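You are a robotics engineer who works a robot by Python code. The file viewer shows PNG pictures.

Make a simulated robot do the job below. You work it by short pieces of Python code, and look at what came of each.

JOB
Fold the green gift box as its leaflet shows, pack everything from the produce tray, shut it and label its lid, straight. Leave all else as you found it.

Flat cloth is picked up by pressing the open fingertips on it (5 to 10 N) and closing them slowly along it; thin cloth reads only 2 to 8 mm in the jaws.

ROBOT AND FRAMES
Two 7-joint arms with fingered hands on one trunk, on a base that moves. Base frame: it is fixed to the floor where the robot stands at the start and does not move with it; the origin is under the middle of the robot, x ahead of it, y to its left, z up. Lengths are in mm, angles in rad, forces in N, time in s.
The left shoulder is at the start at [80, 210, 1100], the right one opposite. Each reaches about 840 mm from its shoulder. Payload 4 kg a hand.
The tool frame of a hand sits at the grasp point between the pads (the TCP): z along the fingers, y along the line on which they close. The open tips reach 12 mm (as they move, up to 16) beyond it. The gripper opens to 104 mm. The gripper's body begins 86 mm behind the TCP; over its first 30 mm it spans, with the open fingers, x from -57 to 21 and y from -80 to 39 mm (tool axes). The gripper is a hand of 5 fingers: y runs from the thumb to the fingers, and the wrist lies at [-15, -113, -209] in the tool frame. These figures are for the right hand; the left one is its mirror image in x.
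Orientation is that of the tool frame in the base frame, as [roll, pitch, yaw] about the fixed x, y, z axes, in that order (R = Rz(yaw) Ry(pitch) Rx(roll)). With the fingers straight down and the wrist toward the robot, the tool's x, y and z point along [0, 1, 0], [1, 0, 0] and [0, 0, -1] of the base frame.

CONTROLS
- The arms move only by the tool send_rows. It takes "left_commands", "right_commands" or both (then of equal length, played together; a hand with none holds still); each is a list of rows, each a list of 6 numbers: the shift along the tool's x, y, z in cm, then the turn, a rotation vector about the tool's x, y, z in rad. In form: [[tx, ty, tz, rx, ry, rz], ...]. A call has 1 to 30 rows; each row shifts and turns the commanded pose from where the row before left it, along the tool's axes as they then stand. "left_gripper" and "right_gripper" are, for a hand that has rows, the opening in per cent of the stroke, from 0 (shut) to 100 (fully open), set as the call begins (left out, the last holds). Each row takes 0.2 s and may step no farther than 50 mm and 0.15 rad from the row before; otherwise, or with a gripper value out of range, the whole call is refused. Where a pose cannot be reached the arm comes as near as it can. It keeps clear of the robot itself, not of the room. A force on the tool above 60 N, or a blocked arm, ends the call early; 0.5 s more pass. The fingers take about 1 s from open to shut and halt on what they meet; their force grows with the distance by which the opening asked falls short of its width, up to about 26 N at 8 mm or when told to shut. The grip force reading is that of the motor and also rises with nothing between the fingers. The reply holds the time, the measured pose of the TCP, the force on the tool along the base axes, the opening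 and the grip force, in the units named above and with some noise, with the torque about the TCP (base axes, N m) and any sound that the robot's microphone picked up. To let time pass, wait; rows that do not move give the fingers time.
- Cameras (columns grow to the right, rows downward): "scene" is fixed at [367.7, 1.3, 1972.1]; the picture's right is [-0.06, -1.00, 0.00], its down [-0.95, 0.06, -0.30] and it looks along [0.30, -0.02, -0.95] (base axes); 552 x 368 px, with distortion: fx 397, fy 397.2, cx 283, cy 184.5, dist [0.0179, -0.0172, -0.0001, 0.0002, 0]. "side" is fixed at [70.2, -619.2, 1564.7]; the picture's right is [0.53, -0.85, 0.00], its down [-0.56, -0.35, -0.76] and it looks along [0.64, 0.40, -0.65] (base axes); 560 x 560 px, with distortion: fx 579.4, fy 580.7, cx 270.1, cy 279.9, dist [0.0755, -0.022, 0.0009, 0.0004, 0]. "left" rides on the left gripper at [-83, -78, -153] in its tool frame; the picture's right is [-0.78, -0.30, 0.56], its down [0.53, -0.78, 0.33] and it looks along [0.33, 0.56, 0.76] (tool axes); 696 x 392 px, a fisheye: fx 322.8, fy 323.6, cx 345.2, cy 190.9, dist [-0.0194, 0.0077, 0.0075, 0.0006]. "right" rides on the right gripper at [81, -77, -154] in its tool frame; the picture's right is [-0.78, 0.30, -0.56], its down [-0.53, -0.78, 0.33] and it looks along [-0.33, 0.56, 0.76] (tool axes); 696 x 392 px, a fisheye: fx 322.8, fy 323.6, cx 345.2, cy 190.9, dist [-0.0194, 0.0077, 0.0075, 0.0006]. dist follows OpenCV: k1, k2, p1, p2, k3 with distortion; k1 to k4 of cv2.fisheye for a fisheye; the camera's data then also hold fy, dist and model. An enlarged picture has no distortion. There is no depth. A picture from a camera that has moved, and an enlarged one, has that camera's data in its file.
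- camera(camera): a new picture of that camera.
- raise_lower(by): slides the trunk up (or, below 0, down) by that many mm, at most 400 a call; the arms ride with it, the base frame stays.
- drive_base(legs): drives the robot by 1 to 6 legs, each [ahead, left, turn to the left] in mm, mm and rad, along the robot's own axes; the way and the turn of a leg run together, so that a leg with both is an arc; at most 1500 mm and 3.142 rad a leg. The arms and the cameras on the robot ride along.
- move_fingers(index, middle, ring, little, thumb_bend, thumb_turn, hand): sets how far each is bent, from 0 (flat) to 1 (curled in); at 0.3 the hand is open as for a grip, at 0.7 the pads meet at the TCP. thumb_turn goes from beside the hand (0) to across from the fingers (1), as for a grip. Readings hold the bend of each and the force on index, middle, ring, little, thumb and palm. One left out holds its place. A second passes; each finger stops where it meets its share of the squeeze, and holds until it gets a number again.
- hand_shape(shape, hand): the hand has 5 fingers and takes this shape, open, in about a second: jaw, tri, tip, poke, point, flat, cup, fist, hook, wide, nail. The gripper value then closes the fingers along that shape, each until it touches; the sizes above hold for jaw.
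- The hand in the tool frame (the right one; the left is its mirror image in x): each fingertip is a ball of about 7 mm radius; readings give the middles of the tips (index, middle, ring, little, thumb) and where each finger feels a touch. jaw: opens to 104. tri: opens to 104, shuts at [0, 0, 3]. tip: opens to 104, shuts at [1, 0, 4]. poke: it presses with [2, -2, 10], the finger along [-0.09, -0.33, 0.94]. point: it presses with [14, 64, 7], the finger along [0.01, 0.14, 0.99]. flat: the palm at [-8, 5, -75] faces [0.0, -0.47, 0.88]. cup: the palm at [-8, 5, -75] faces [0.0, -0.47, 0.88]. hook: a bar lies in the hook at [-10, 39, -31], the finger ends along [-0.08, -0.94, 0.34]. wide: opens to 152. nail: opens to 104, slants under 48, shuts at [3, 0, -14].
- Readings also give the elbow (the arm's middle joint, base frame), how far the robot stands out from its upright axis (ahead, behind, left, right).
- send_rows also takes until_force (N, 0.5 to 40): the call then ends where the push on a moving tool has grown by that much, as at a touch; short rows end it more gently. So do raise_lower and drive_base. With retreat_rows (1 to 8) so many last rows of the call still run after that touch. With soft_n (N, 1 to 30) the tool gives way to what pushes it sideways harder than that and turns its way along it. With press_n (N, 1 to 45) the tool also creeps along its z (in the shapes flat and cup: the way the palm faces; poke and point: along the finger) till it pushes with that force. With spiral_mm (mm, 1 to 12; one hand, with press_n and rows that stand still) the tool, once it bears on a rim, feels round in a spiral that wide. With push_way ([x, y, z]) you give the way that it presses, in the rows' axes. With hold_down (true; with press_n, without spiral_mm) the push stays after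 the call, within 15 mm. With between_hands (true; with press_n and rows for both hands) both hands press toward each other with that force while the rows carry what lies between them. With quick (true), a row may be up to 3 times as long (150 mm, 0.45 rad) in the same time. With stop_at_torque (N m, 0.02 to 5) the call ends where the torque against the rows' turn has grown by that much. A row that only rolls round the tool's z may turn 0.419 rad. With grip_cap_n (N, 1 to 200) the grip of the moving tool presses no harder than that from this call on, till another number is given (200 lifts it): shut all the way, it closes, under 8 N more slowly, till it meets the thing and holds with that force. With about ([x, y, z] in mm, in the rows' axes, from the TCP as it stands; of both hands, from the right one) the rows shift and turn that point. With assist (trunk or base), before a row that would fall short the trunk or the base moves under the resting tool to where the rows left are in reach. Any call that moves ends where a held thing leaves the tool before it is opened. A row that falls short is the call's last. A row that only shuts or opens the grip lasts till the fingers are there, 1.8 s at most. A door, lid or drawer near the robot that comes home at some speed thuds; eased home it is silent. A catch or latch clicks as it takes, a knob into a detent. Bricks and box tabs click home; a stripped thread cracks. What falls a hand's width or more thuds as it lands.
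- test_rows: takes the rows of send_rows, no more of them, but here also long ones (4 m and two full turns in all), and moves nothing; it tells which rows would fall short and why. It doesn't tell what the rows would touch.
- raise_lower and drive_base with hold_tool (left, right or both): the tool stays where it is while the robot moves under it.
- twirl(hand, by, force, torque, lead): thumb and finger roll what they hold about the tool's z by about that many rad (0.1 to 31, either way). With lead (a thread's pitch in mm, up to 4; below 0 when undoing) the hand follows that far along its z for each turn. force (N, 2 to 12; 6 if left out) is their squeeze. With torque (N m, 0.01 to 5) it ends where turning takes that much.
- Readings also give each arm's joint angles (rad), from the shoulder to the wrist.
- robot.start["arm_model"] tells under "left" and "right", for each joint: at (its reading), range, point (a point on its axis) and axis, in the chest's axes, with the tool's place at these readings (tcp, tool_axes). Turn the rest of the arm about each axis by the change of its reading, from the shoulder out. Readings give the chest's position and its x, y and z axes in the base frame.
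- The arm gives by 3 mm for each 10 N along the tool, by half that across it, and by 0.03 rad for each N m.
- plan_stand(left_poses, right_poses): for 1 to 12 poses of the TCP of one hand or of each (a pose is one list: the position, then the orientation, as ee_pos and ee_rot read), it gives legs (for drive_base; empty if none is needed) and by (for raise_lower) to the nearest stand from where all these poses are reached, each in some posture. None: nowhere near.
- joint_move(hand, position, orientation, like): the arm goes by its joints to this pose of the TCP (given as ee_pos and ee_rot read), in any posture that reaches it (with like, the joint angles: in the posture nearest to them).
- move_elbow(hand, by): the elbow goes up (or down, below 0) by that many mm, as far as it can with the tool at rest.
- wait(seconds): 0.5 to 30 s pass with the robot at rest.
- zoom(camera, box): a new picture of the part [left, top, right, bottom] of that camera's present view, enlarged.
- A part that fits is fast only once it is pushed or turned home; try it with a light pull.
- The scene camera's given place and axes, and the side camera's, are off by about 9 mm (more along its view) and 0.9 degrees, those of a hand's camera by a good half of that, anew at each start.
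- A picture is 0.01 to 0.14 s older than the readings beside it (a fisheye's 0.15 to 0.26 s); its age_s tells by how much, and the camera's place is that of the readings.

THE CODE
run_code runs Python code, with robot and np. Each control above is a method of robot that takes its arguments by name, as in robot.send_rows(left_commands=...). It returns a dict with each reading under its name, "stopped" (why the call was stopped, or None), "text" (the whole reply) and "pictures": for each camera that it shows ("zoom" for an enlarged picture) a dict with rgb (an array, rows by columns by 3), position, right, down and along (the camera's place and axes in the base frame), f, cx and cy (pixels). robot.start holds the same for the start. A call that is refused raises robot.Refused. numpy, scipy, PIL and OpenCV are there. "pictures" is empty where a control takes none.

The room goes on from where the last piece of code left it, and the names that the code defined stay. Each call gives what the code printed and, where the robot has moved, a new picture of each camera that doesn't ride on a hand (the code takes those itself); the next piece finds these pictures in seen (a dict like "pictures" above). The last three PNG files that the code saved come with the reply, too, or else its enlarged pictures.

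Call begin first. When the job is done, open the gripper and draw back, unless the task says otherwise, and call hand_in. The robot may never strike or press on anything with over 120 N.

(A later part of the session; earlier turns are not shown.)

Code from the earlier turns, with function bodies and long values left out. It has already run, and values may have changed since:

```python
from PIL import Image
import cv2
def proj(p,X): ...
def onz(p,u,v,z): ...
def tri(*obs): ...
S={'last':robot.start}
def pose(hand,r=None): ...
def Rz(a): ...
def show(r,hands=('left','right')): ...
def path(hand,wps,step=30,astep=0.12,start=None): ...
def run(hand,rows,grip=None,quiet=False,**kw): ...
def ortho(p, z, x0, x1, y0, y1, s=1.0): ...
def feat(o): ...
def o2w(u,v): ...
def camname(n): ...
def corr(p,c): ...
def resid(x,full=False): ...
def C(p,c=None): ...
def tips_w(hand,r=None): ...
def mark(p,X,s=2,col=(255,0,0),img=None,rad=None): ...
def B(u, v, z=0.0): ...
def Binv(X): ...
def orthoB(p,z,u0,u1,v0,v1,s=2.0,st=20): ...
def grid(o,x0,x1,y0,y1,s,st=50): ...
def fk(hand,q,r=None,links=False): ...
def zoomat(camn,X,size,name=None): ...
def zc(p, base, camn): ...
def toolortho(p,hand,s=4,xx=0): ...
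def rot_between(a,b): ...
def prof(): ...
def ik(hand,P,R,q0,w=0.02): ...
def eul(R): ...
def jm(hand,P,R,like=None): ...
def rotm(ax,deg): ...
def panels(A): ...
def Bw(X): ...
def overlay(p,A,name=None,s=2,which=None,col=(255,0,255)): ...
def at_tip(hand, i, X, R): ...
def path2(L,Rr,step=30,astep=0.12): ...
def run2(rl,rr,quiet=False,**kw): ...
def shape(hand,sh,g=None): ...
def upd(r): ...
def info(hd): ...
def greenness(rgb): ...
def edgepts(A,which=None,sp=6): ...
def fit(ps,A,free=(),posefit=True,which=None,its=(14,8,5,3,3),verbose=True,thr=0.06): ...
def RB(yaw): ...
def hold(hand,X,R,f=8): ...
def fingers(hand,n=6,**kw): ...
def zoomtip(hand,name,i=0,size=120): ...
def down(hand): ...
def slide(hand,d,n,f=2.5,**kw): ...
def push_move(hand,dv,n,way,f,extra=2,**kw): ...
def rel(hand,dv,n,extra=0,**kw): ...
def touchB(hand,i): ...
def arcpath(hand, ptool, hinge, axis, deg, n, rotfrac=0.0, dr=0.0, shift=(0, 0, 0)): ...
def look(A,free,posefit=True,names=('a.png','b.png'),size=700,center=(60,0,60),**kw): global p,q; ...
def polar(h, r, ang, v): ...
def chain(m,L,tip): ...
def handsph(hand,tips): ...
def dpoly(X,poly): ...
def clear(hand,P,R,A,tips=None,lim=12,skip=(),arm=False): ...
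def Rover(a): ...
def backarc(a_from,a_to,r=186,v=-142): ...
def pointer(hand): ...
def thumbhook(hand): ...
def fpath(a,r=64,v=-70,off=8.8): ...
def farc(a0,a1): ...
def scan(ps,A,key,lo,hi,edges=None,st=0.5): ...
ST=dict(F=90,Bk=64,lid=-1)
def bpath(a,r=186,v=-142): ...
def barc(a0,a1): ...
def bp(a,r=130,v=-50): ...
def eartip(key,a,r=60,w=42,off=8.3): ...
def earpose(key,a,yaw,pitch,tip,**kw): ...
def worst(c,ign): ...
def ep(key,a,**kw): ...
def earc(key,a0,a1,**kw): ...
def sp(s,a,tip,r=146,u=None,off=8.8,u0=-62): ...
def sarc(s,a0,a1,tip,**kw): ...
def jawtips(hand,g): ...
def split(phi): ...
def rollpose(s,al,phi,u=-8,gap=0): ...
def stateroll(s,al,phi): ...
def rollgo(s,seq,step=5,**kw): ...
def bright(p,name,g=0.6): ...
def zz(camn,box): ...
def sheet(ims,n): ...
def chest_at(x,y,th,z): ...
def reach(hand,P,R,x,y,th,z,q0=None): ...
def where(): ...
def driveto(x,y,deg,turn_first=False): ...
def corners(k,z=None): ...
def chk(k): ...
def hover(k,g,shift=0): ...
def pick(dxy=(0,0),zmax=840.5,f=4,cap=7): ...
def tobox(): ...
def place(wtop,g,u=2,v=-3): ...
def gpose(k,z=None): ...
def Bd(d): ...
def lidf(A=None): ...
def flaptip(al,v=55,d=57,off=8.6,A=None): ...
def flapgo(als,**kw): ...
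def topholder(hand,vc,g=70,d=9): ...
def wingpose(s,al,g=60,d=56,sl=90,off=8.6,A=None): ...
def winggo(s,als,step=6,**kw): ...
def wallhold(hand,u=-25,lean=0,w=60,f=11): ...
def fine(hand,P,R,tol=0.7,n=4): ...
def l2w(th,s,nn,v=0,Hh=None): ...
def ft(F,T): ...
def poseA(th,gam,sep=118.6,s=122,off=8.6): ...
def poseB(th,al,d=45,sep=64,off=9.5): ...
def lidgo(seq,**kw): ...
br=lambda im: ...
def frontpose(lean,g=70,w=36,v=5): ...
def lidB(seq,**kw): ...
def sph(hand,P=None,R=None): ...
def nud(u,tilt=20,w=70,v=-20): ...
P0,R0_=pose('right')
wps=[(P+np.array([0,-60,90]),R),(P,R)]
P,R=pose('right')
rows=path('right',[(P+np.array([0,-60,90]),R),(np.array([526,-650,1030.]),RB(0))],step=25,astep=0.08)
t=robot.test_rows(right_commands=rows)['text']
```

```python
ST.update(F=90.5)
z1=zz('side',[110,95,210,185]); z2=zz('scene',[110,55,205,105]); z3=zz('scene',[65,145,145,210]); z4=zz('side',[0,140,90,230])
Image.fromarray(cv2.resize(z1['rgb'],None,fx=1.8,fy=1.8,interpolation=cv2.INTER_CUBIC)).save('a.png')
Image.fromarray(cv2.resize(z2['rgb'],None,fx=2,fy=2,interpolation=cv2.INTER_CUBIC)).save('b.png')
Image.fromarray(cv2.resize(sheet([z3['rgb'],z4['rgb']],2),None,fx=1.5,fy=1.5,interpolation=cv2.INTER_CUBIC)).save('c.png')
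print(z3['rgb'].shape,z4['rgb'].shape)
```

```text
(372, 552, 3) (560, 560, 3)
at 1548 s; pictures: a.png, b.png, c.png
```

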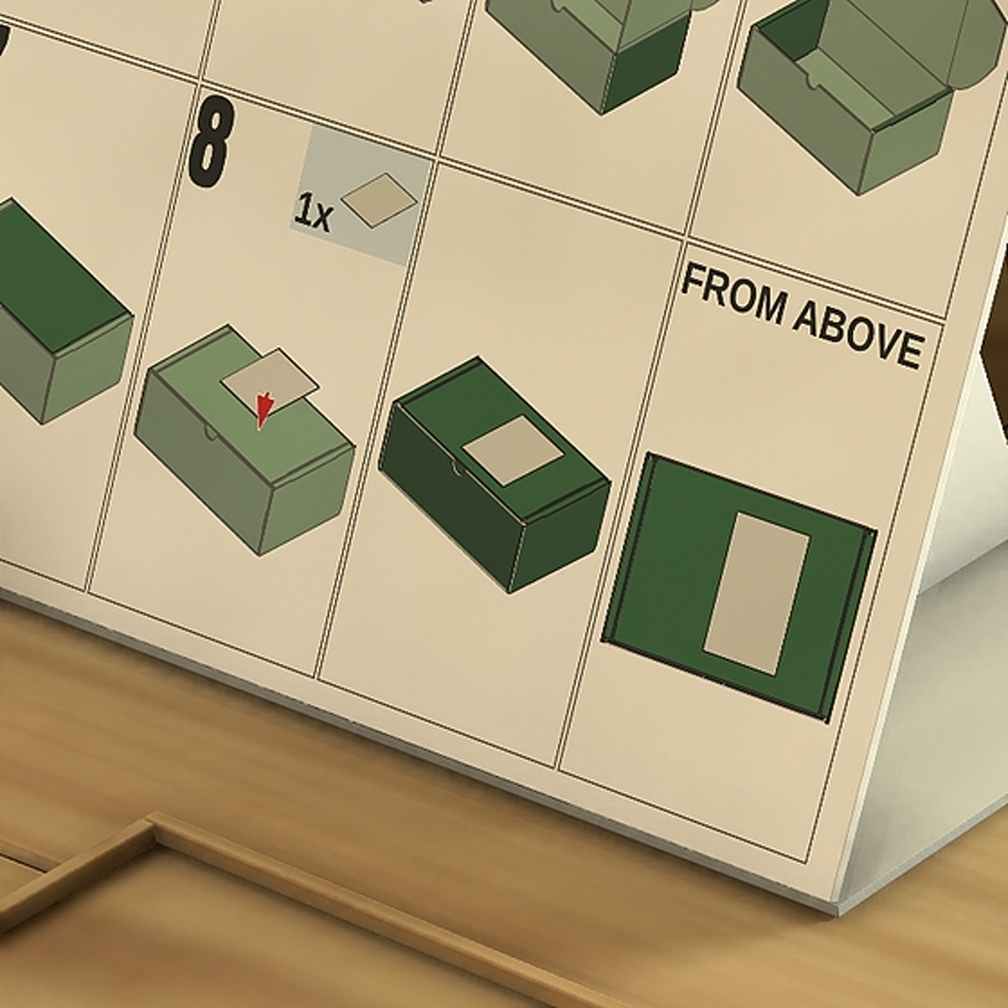

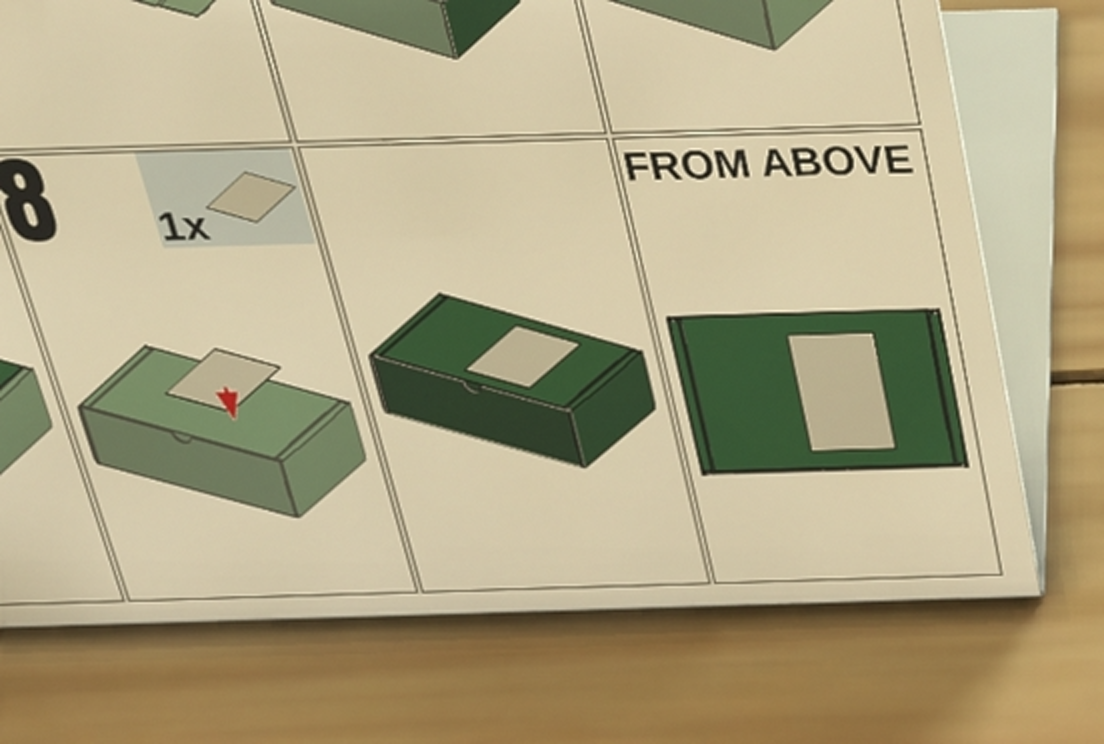

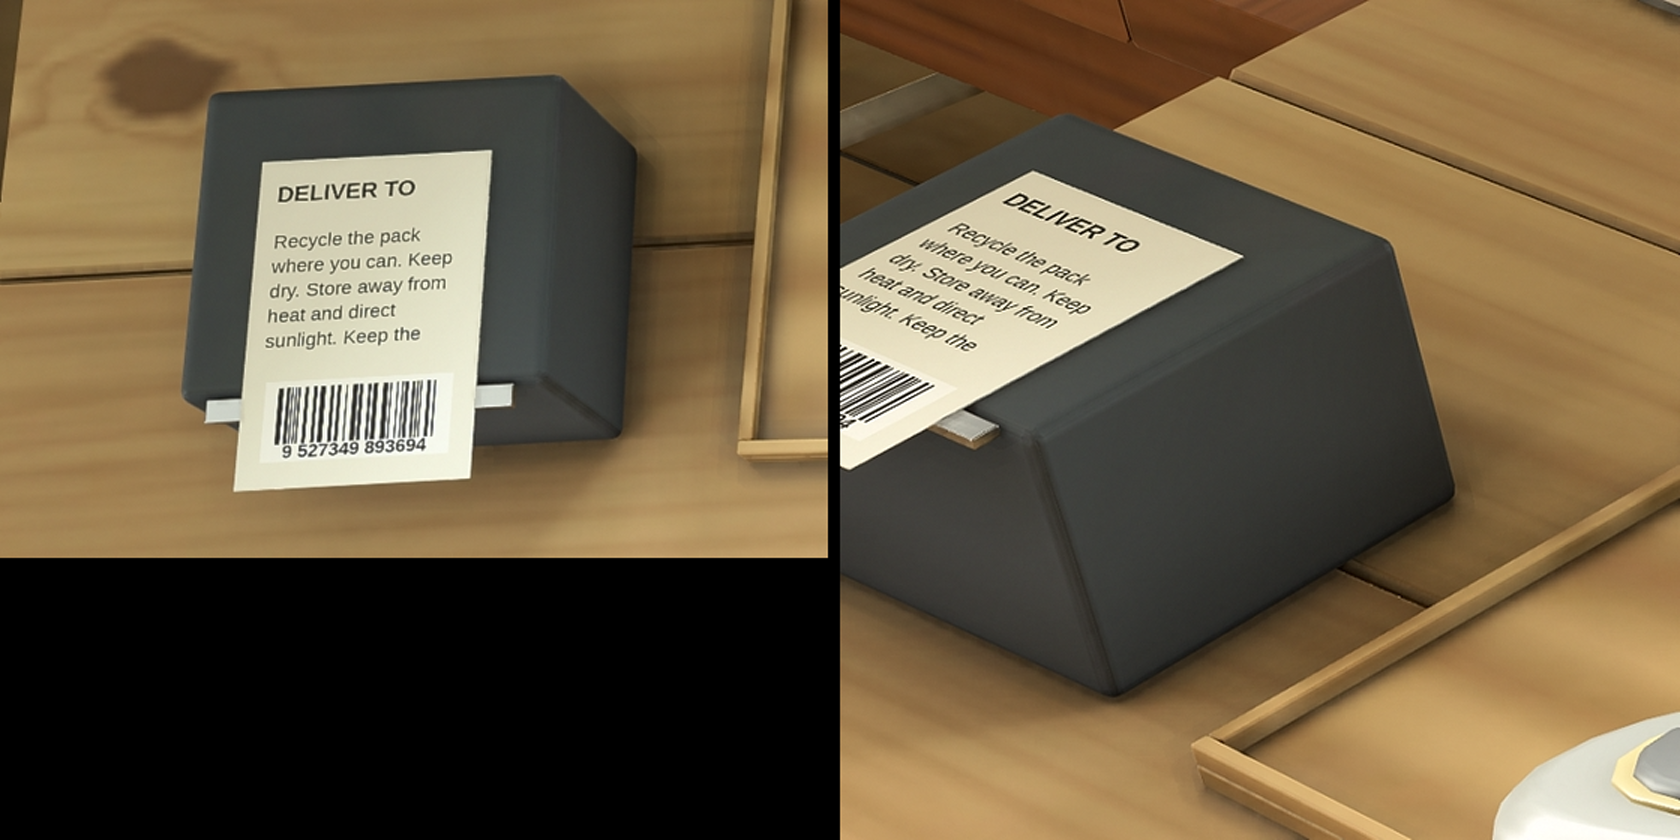

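```python
def px(u,v,s=1.5,o=0): return ((u-o+.5)/s-.5,(v+.5)/s-.5)
pts={'FL':((263,162),(1033,171)),'FR':((492,150),(1243,257)),'NR':((471,478),(850,470)),'lipNR':((512,403),(975,441)),'lipFR':((513,384),(998,428)),'dFR':((558,78),(1388,245)),'dNR':((541,378),(1035,437)),'dNRb':((620,435),(1114,696)),'dFRb':((636,155),(1453,494))}
LP={}
for k,(a,b) in pts.items():
    X,e=tri((z3,*px(*a)),(z4,*px(*b,o=840))); LP[k]=X; print(k,X.round(1),e)
z=np.mean([LP[k][2] for k in ('FL','FR','NR')])
Lc=np.array([onz(z3,*px(*a),z) for a in [(263,162),(492,150),(471,478),(234,491)]]); print(Lc.round(1))
print([np.linalg.norm(Lc[i]-Lc[(i+1)%4]).round(1) for i in range(4)], np.degrees(np.arctan2(*(Lc[0]+Lc[1]-Lc[2]-Lc[3])[[1,0]])))
print(where(), S['last']['chest position'])
```

```text
FL [789.6 505.  898.1] [0.0, 0.0]
FR [788.7 429.5 897.6] [0.1, 0.1]
NR [675.4 431.2 897.2] [0.0, 0.0]
lipNR [700.4 419.7 895.6] [0.1, 0.1]
lipFR [706.9 419.6 895.7] [0.0, 0.0]
dFR [814.9 409.8 894.2] [0.2, 0.2]
dNR [709.  410.7 894.9] [0.5, 0.5]
dNRb [708.3 410.1 824.1] [0.0, 0.0]
dFRb [812.2 407.2 825.6] [0.8, 0.8]
[[789.8 505.2 897.7]
 [788.8 429.5 897.7]
 [675.3 431.  897.7]
 [676.3 507.1 897.7]]
[np.float64(75.7), np.float64(113.6), np.float64(76.1), np.float64(113.5)] -0.8733997347671966
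(56.6, -402.6, -0.008) [60.9, -402.1, 1226.6]
at 1548 s; pictures: none, as the robot has not moved
```

```python
def Rlab(phi,yaw):  # tool z forward and phi below horizontal, y (fingers) up
    f=np.radians(phi); z=np.array([np.cos(f),0,-np.sin(f)]); x=np.array([0,1.,0]); return Rz(yaw)@np.c_[x,np.cross(z,x),z]
Pp=np.array([686,469,897.]); q0=S['last']['left_joint angles']; print(q0,S['last']['right_joint angles'])
print([ (j['range']) for j in robot.start['arm_model']['left']['joints']] if 'joints' in robot.start['arm_model']['left'] else robot.start['arm_model']['left'].keys())
for x,y,th,z in [(60,200,0,1226),(60,260,0,1226),(60,330,0,1226),(60,260,0,1150),(60,330,0,1150),(98,230,-25,1147),(20,330,0,1150),(60,400,0,1150),(60,400,0,1226)]:
    print((x,y,th,z),reach('left',Pp,Rlab(26,-0.9),x,y,th,z,q0))
print('place')
Pq=B(-47,-20.5,107)
for x,y,th,z in [(-60,-600,0,1226),(-60,-520,0,1226),(-60,-460,0,1226),(0,-520,0,1226),(0,-460,0,1226),(-60,-520,0,1150),(-60,-460,0,1150),(0,-460,0,1150),(56,-402,0,1226),(0,-400,0,1226)]:
    print((x,y,th,z),reach('left',Pq,Rlab(33,-0.7),x,y,th,z,q0)); print('      R',reach('right',B(45,-20,85),RB(90),x,y,th,z,S['last']['right_joint angles']))
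```

```text
[-0.03, 1.295, -1.353, 0.314, 1.937, -1.223, -1.431] [1.216, 1.609, -1.553, 2.059, 1.091, -1.152, 0.963]
dict_keys(['at', 'range', 'point', 'axis', 'slides', 'tcp', 'tool_axes'])
(60, 200, 0, 1226) (np.float64(0.0), np.float64(0.0), array([ 0.5,  0.1, -0.3,  1.2,  2.7, -0.5, -2.6]), 'sw', np.float64(466.0), 'elb', array([156., 428., 926.]))
(60, 260, 0, 1226) (np.float64(0.0), np.float64(0.0), array([-0.2,  0.1,  0.3,  1.3,  2.9, -0.4, -2.9]), 'sw', np.float64(460.0), 'elb', array([151., 463., 926.]))
(60, 330, 0, 1226) (np.float64(0.0), np.float64(0.0), array([ 0.9,  0.4, -1.5,  1.2,  1.3,  0.7, -0.8]), 'sw', np.float64(463.0), 'elb', array([201., 646., 951.]))
(60, 260, 0, 1150) (np.float64(0.0), np.float64(0.0), array([ 0.1,  0.1, -0. ,  1.5,  2.7, -0.1, -2.7]), 'sw', np.float64(408.0), 'elb', array([151., 472., 849.]))
(60, 330, 0, 1150) (np.float64(0.0), np.float64(0.0), array([ 0.7,  0.2, -1.1,  1.5,  1.3,  0.3, -1.2]), 'sw', np.float64(411.0), 'elb', array([168., 591., 855.]))
(98, 230, -25, 1147) (np.float64(0.0), np.float64(0.0), array([ 1.1, -0.2, -0.1,  1.8,  1.9, -0.6, -1.8]), 'sw', np.float64(337.0), 'elb', array([188., 340., 859.]))
(20, 330, 0, 1150) (np.float64(0.0), np.float64(0.0), array([ 0.6,  0.4, -1. ,  1.4,  1.4,  0.4, -1.1]), 'sw', np.float64(442.0), 'elb', array([176., 613., 868.]))
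(60, 400, 0, 1150) (np.float64(0.0), np.float64(0.0), array([ 0.4,  0.3, -1. ,  1.4,  1.5,  0.6, -1.3]), 'sw', np.float64(426.0), 'elb', array([199., 653., 859.]))
(60, 400, 0, 1226) (np.float64(0.0), np.float64(0.0), array([ 0.5,  0.3, -1.2,  1.2,  1.3,  0.8, -1. ]), 'sw', np.float64(477.0), 'elb', array([217., 671., 942.]))
place
(-60, -600, 0, 1226) (np.float64(0.0), np.float64(0.0), array([ 0.5, -0. , -0.7,  1.6,  1.1,  0.2, -1.2]), 'sw', np.float64(392.0), 'elb', array([  -9., -389.,  926.]))
      R (np.float64(29.7), np.float64(0.16), array([-0.4,  1.4, -1.2,  0. ,  1.9, -1. , -1.4]), 'sw', np.float64(599.0), 'elb', array([ 299., -723., 1163.]))
(-60, -520, 0, 1226) (np.float64(0.0), np.float64(0.0), array([ 0.4,  0.1, -0.9,  1.5,  1.5,  0.5, -1.4]), 'sw', np.float64(411.0), 'elb', array([  31., -286.,  926.]))
      R (np.float64(18.2), np.float64(0.102), array([-0.2,  1.4, -1.1,  0. ,  1.8, -1.2, -1.5]), 'sw', np.float64(599.0), 'elb', array([ 307., -677., 1161.]))
(-60, -460, 0, 1226) (np.float64(0.0), np.float64(0.0), array([ 0.1,  0.3, -1. ,  1.4,  1.7,  0.8, -1.5]), 'sw', np.float64(434.0), 'elb', array([  82., -222.,  933.]))
      R (np.float64(12.8), np.float64(0.074), array([-0.1,  1.4, -1.1,  0. ,  1.8, -1.2, -1.5]), 'sw', np.float64(599.0), 'elb', array([ 310., -645., 1160.]))
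(0, -520, 0, 1226) (np.float64(0.0), np.float64(0.0), array([ 0.3, -0.2, -0.8,  1.7,  1.2,  0.4, -1.4]), 'sw', np.float64(374.0), 'elb', array([  15., -315.,  932.]))
      R (np.float64(0.0), np.float64(0.0), array([-0.1,  1.3, -1.1,  0.3,  1.7, -1.2, -1.3]), 'sw', np.float64(584.0), 'elb', array([ 364., -714., 1137.]))
(0, -460, 0, 1226) (np.float64(0.0), np.float64(0.0), array([ 1. , -0.1, -1.6,  1.6,  1.3,  0.6, -1.4]), 'sw', np.float64(400.0), 'elb', array([  39., -273.,  929.]))
      R (np.float64(0.0), np.float64(0.0), array([ 0.1,  1.3, -1.1,  0.5,  1.7, -1.3, -1.3]), 'sw', np.float64(571.0), 'elb', array([ 359., -705., 1128.]))
(-60, -520, 0, 1150) (np.float64(0.0), np.float64(0.0), array([ 0.4,  0.2, -0.9,  1.7,  2. ,  0.6, -1.9]), 'sw', np.float64(363.0), 'elb', array([  52., -279.,  853.]))
      R (np.float64(13.8), np.float64(0.081), array([-0.2,  1.5, -1.1,  0. ,  1.7, -1.3, -1.4]), 'sw', np.float64(599.0), 'elb', array([ 312., -676., 1121.]))
(-60, -460, 0, 1150) (np.float64(0.0), np.float64(0.0), array([ 0.1,  0.3, -0.9,  1.6,  1.9,  0.8, -1.8]), 'sw', np.float64(390.0), 'elb', array([  98., -224.,  861.]))
      R (np.float64(8.7), np.float64(0.051), array([-0.1,  1.5, -1.1,  0. ,  1.7, -1.4, -1.5]), 'sw', np.float64(599.0), 'elb', array([ 316., -644., 1120.]))
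(0, -460, 0, 1150) (np.float64(0.0), np.float64(0.0), array([ 1.1, -0.4, -1.6,  1.8,  1.5,  0.4, -1.9]), 'sw', np.float64(351.0), 'elb', array([  16., -336.,  869.]))
      R (np.float64(0.0), np.float64(0.0), array([ 0.1,  1.4, -1.1,  0.6,  1.7, -1.4, -1.2]), 'sw', np.float64(561.0), 'elb', array([ 367., -717., 1084.]))
(56, -402, 0, 1226) (np.float64(0.0), np.float64(0.0), array([ 0.9, -0.2, -1.6,  1.5,  1.2,  0.8, -1.5]), 'sw', np.float64(407.0), 'elb', array([  73., -231.,  934.]))
      R (np.float64(0.0), np.float64(0.0), array([ 0.4,  1.2, -1.3,  1. ,  1.7, -1.3, -1.1]), 'sw', np.float64(510.0), 'elb', array([ 377., -738., 1105.]))
(0, -400, 0, 1226) (np.float64(0.0), np.float64(0.0), array([ 1.3, -0.4, -1.9,  1.4,  1. ,  0.6, -1.4]), 'sw', np.float64(432.0), 'elb', array([  33., -281.,  944.]))
      R (np.float64(0.0), np.float64(0.0), array([ 0.2,  1.2, -1.2,  0.6,  1.7, -1.3, -1.3]), 'sw', np.float64(564.0), 'elb', array([ 350., -684., 1124.]))
at 1548 s; pictures: none, as the robot has not moved
```

```python
P,R=pose('left'); wps=[(B(125,40,200),R),(np.array([600,-200,1060.]),RB(-60)),(np.array([560,-230,1070.]),RB(-30))]
rows=path('left',wps,step=30,astep=0.1); t=robot.test_rows(left_commands=rows)['text']; print(t[:100]); assert t.startswith('every')
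run('left',rows); print(S['last']['left_elbow'],S['last']['left_joint angles'])
driveto(40,180,0)
show(S['last'])
pl=robot.camera(camera='left')['pictures']['left']; Image.fromarray(cv2.resize(pl['rgb'],None,fx=2,fy=2,interpolation=cv2.INTER_CUBIC)).save('a.png')
print([ (k,S['last'][k]) for k in S['last'] if 'out' in k or 'stand' in k])
```

```text
every row is in reach
left fingertips at the last pose, as now bent (base frame): [[593.0, -258.0, 1
l pos [557.2, -231.5, 1071.5] rot [-3.139, -0.006, 1.037] F [-0.7, 0.8, 0.3] w 69.6 ff [0.1, 0.0, 0.0, 0.0, 0.0, 0.0]
[279.3, 73.7, 1256.5] [1.021, 1.649, -1.459, 1.84, 1.468, -1.042, 0.342]
base (35.4, 210.3, 0.005) None out [576.0, 270.0, 541.0, 563.0]
l pos [538.5, 383.1, 1070.7] rot [-3.139, -0.005, 1.042] F [-0.2, -0.2, -0.3] w 69.6 ff [0.1, 0.0, 0.0, 0.0, 0.0, 0.1]
r pos [509.2, -36.5, 1028.3] rot [3.134, -0.003, 1.568] F [-0.3, 0.2, 0.0] w 50.7 ff [0.0, 0.0, 0.1, 0.0, 0.0, 0.0]
[('stands out', [576.0, 270.0, 541.0, 563.0]), ("left joints allow a turn about the tool's z of", [2.967, -0.175]), ("right joints allow a turn about the tool's z of", [2.269, -3.491]), ('left hand out of reach, approached as far as the arm can', 'row 7 (row 7: joint 1, 6 at its end (1 is at the shoulder); short by 17.0 mm and 0.087 rad)'), ('right hand out of reach, approached as far as the arm can', 'row 1')]
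at 1556 s; pictures: scene, side, a.png
```

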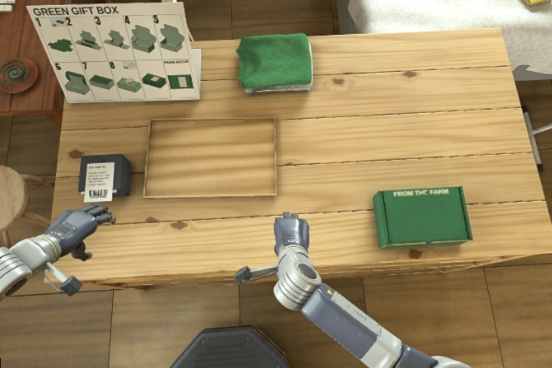

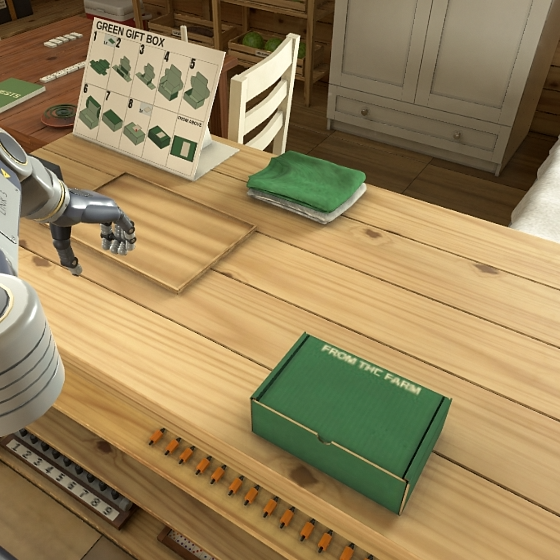

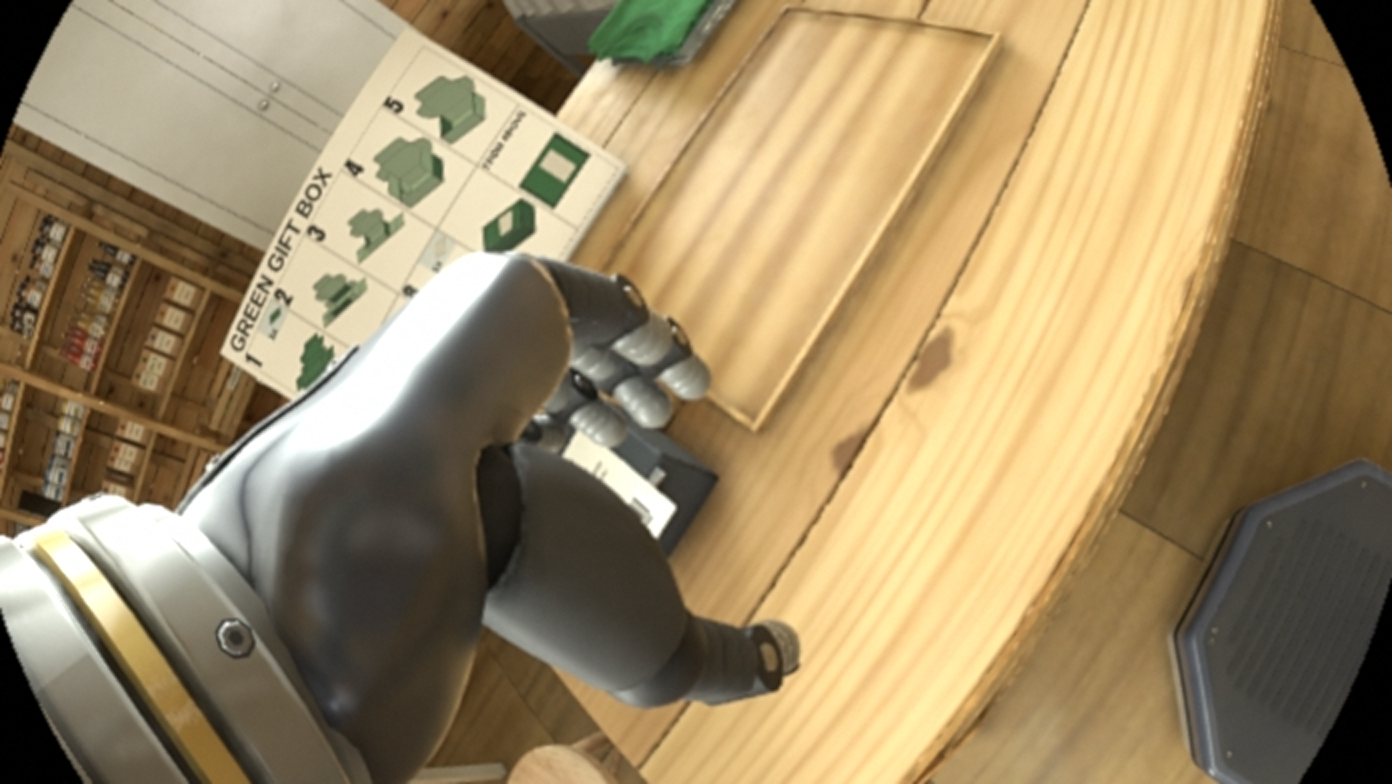

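```python
driveto(10,370,0)
show(S['last'])
RL=Rlab(28,-0.9)
wps=[(np.array([600,469,1040.]),Rlab(60,-5)),(np.array([620,469,980.]),RL)]
rows=path('left',wps,step=25,astep=0.08); t=robot.test_rows(left_commands=rows)['text']; print(t[:300])
if t.startswith('every'):
    run('left',rows); print(S['last']['left_elbow'],S['last']['left_joint angles'],S['last']['chest position'])
    shape('left','tri',30); upd(robot.wait(seconds=2)); print(S['last']['left_fingertips'])
```

```text
base (12.1, 364.0, -0.001) None out [575.0, 270.0, 542.0, 562.0]
l pos [511.6, 542.4, 1071.0] rot [-3.14, -0.005, 1.042] F [-0.2, 0.4, -0.6] w 69.6 ff [0.1, 0.1, 0.0, 0.0, 0.1, 0.1]
r pos [481.1, 123.1, 1029.4] rot [3.132, -0.002, 1.568] F [0.1, 0.4, 0.3] w 50.7 ff [0.1, 0.0, 0.0, 0.1, 0.0, 0.0]
every row is in reach
left fingertips at the last pose, as now bent (base frame): [[645.0, 461.0, 1017.0], [645.0, 478.0, 1016.0], [642.0, 495.0, 1019.0], [632.0, 511.0, 1026.0], [603.0, 468.0, 940.0]]
l pos [621.7, 467.5, 980.4] rot [2.058, 0.0, 1.553] F [0.1, -0.2, 0.5] w 69.6 ff [0.1, 0.0, 0.0, 0.0, 0.0, 0.0]
[253.7, 751.6, 1043.5] [0.744, 0.881, -1.925, 1.587, -1.038, -1.121, 1.948] [16.1, 365.4, 1229.0]
[[-8.9, 23.0, 4.1], [9.0, 21.8, 3.9], [25.6, -7.6, -55.8], [36.1, -8.0, -62.1], [0.1, -23.1, 3.4]]
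at 1567 s; pictures: scene, side
```

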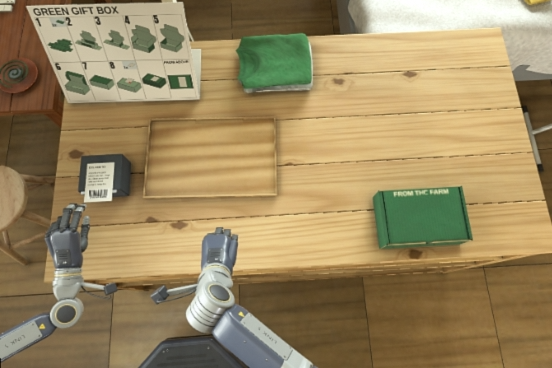

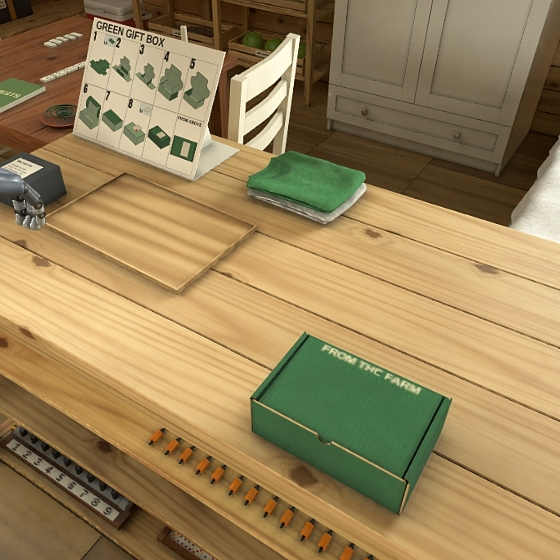

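```python
RL=Rlab(27,-0.9); PC=np.array([690.5,468.9,897.2]); Pp=PC-RL[:,2]*3.7
dirx=Rz(-0.9)@np.array([1,0,0.])
rows=path('left',[(Pp-dirx*55+[0,0,30],RL),(Pp-dirx*50,RL),(Pp,RL)],step=12,astep=0.08); t=robot.test_rows(left_commands=rows)['text']; print(t[:300]); assert t.startswith('every')
run('left',path('left',[(Pp-dirx*55+[0,0,30],RL),(Pp-dirx*50,RL)],step=10),until_force=5); print(fine('left',Pp-dirx*50,RL)); print(S['last']['left_elbow'],S['last']['left_joint angles'])
upd(robot.wait(seconds=0.5))
pl=C(robot.camera(camera='left')['pictures']['left'],'left')
img=mark(pl,Lc); img=mark(pl,tips_w('left'),img=img,col=(0,255,255),rad=7); Image.fromarray(img).save('a.png')
uv=proj(pl,PC)[0]; z=zz('left',[int(uv[0]-90),int(uv[1]-70),int(uv[0]+70),int(uv[1]+50)]); img=mark(z,Lc); img=mark(z,tips_w('left'),img=img,col=(0,255,255),rad=7); Image.fromarray(img).save('b.png')
z=zoomat('scene',PC,220); img=mark(z,Lc); img=mark(z,tips_w('left'),img=img,col=(0,255,255),rad=7); Image.fromarray(img).save('c.png')
```

```text
every row is in reach
left fingertips at the last pose, as now bent (base frame): [[700.0, 459.0, 917.0], [700.0, 477.0, 916.0], [634.0, 494.0, 917.0], [628.0, 505.0, 919.0], [679.0, 469.0, 877.0]]
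l pos [636.8, 468.2, 898.0] rot [2.038, 0.001, 1.551] F [0.1, -0.2, -0.7] w 32.3 ff [0.0, 0.0, 0.0, 0.0, 0.0, 0.1]
[ 0.3 -0.2  0.4]
[260.2, 722.0, 1021.0] [0.634, 0.792, -1.953, 1.271, -1.199, -1.141, 2.206]
at 1576 s; pictures: scene, side, a.png, b.png, c.png
```

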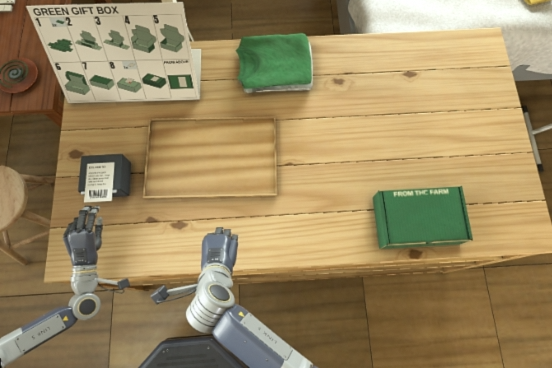

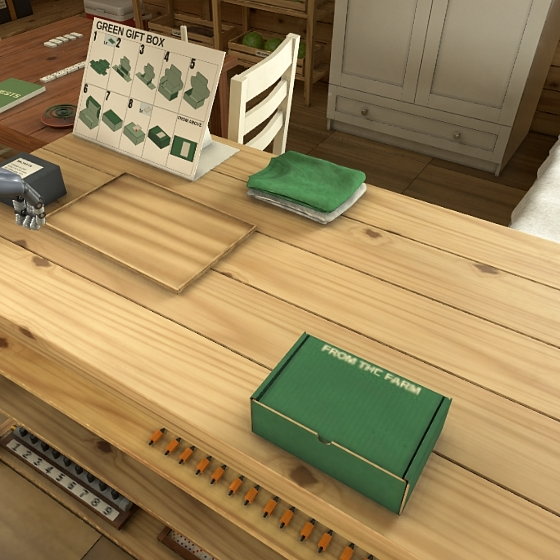

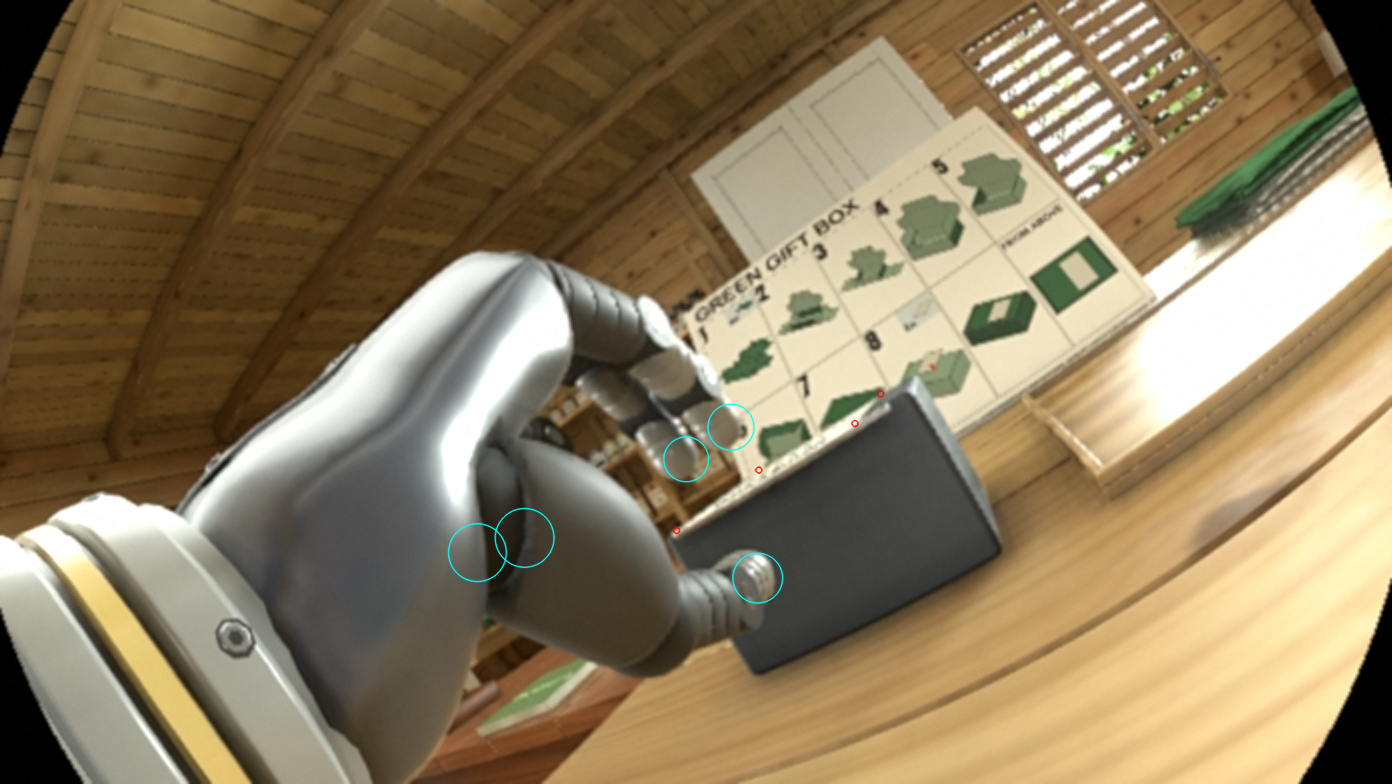

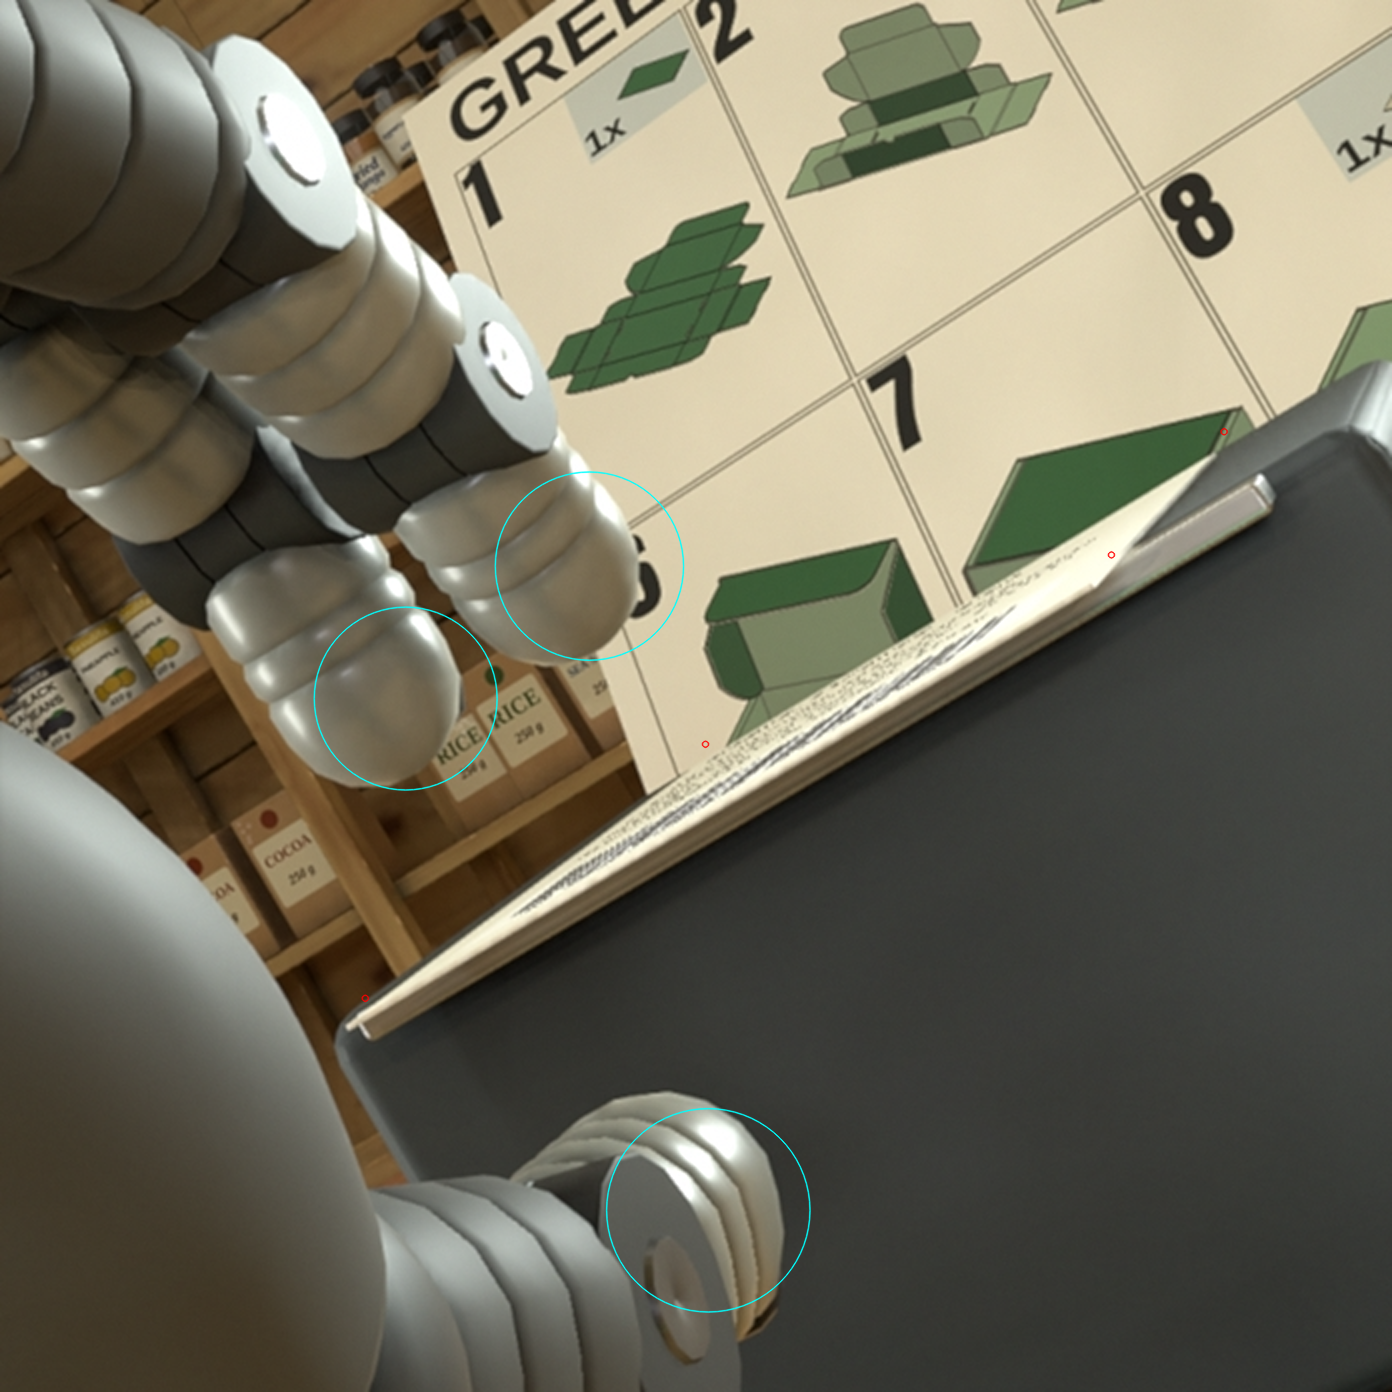

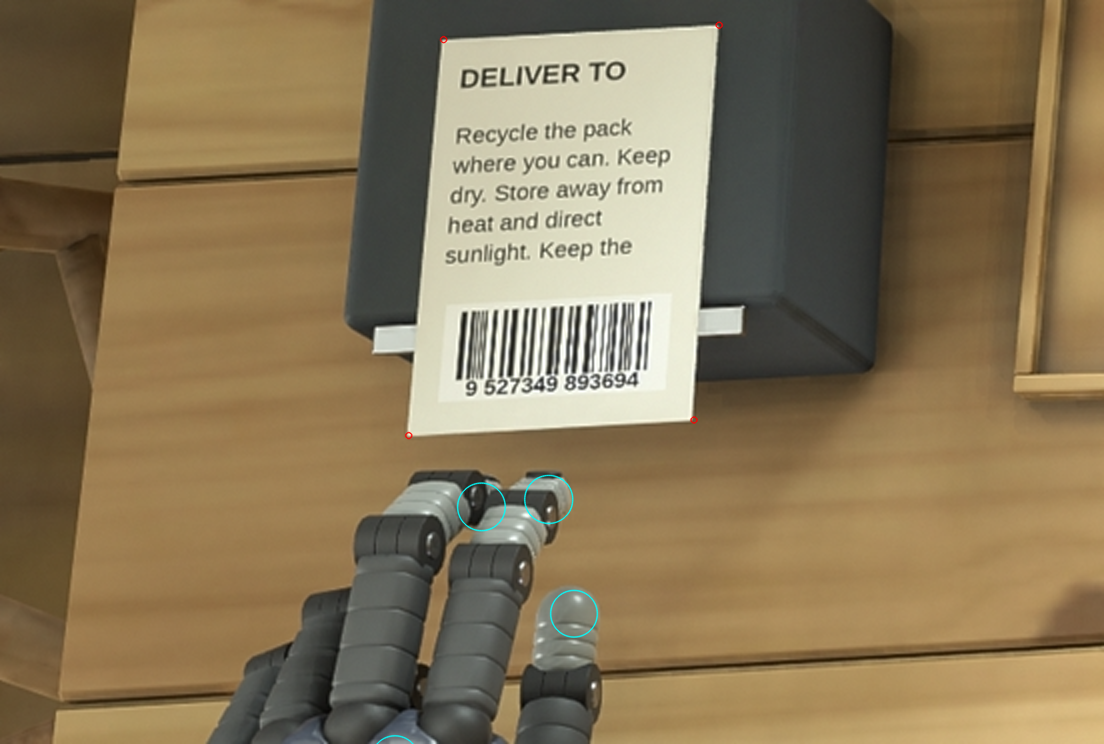

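```python
PC=np.array([690.,468.9,896.4]); Pp=PC-RL[:,2]*3.7
r=run('left',path('left',[(Pp-dirx*4,RL)],step=5),until_force=3,quiet=True); print(r['stopped'])
print(fine('left',Pp,RL))
r=run('left',[[0]*6]*5,grip=10,quiet=True); print(r['left_fingertips'],r['left_finger forces'],r['left_touch'],tips_w('left')[[0,1,4]].round(1))
def lv(name='b.png',X=None,L=None):
    upd(robot.wait(seconds=0.5))
    pl=C(robot.camera(camera='left')['pictures']['left'],'left')
    uv=proj(pl,pose('left')[0])[0]; z=zz('left',[int(uv[0]-70),int(uv[1]-80),int(uv[0]+110),int(uv[1]+70)]); 
    img=mark(z,tips_w('left')[[0,1,4]],s=1.5,col=(0,255,255),rad=7)
    if L is not None: img=mark(z,L,s=1.5,img=img)
    Image.fromarray(img).save(name); return z
zl=lv(L=Lc)
z=zoomat('scene',PC,220); img=mark(z,Lc); img=mark(z,tips_w('left')[[0,1,4]],img=img,col=(0,255,255),rad=7); Image.fromarray(img).save('c.png')
```

```text
None
[ 1.4  0.3 -0.2]
Traceback (most recent call last):
  File "code192", line 5, in <module>
    r=run('left',[[0]*6]*5,grip=10,quiet=True); print(r['left_fingertips'],r['left_finger forces'],r['left_touch'],tips_w('left')[[0,1,4]].round(1))
                                                                                                   ~^^^^^^^^^^^^^^
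KeyError: 'left_touch'
at 1586 s; pictures: scene, side
```

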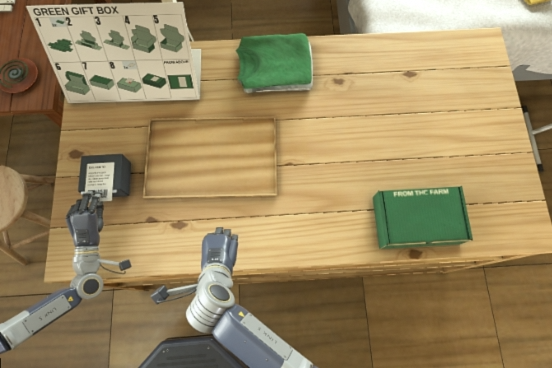

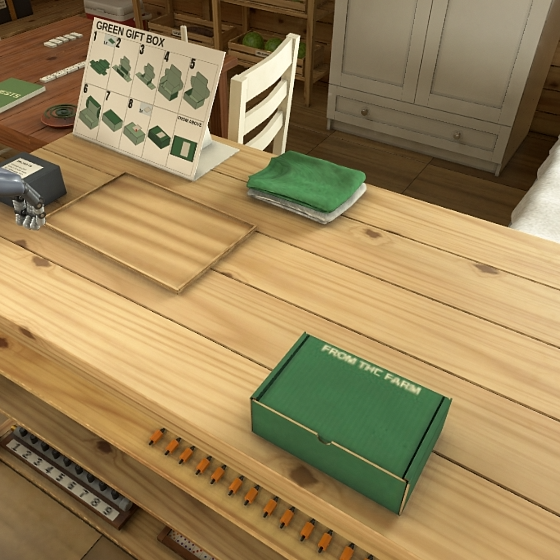

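```python
print(r['left_fingertips'],r['left_finger forces'],r.get('left_touch'),tips_w('left')[[0,1,4]].round(1))
def lv(name='b.png',X=None,L=None):
    upd(robot.wait(seconds=0.5))
    pl=C(robot.camera(camera='left')['pictures']['left'],'left')
    uv=proj(pl,pose('left')[0])[0]; z=zz('left',[int(uv[0]-70),int(uv[1]-80),int(uv[0]+110),int(uv[1]+70)]); 
    img=mark(z,tips_w('left')[[0,1,4]],s=1.5,col=(0,255,255),rad=7)
    if L is not None: img=mark(z,L,s=1.5,img=img)
    Image.fromarray(img).save(name); return z
zl=lv(L=Lc)
z=zoomat('scene',PC,220); img=mark(z,Lc); img=mark(z,tips_w('left')[[0,1,4]],img=img,col=(0,255,255),rad=7); Image.fromarray(img).save('c.png')
```

```text
[[-8.2, 12.9, 4.3], [8.5, 11.5, 4.6], [24.8, -6.6, -54.6], [37.3, -8.1, -61.8], [-0.4, -13.8, 2.5]] [0.0, 0.0, 0.0, 0.0, 0.0, 0.0] None [[695.1 458.3 907.8]
 [694.9 475.  906.3]
 [681.5 466.2 884.8]]
at 1586 s; pictures: scene, side, b.png, c.png
```

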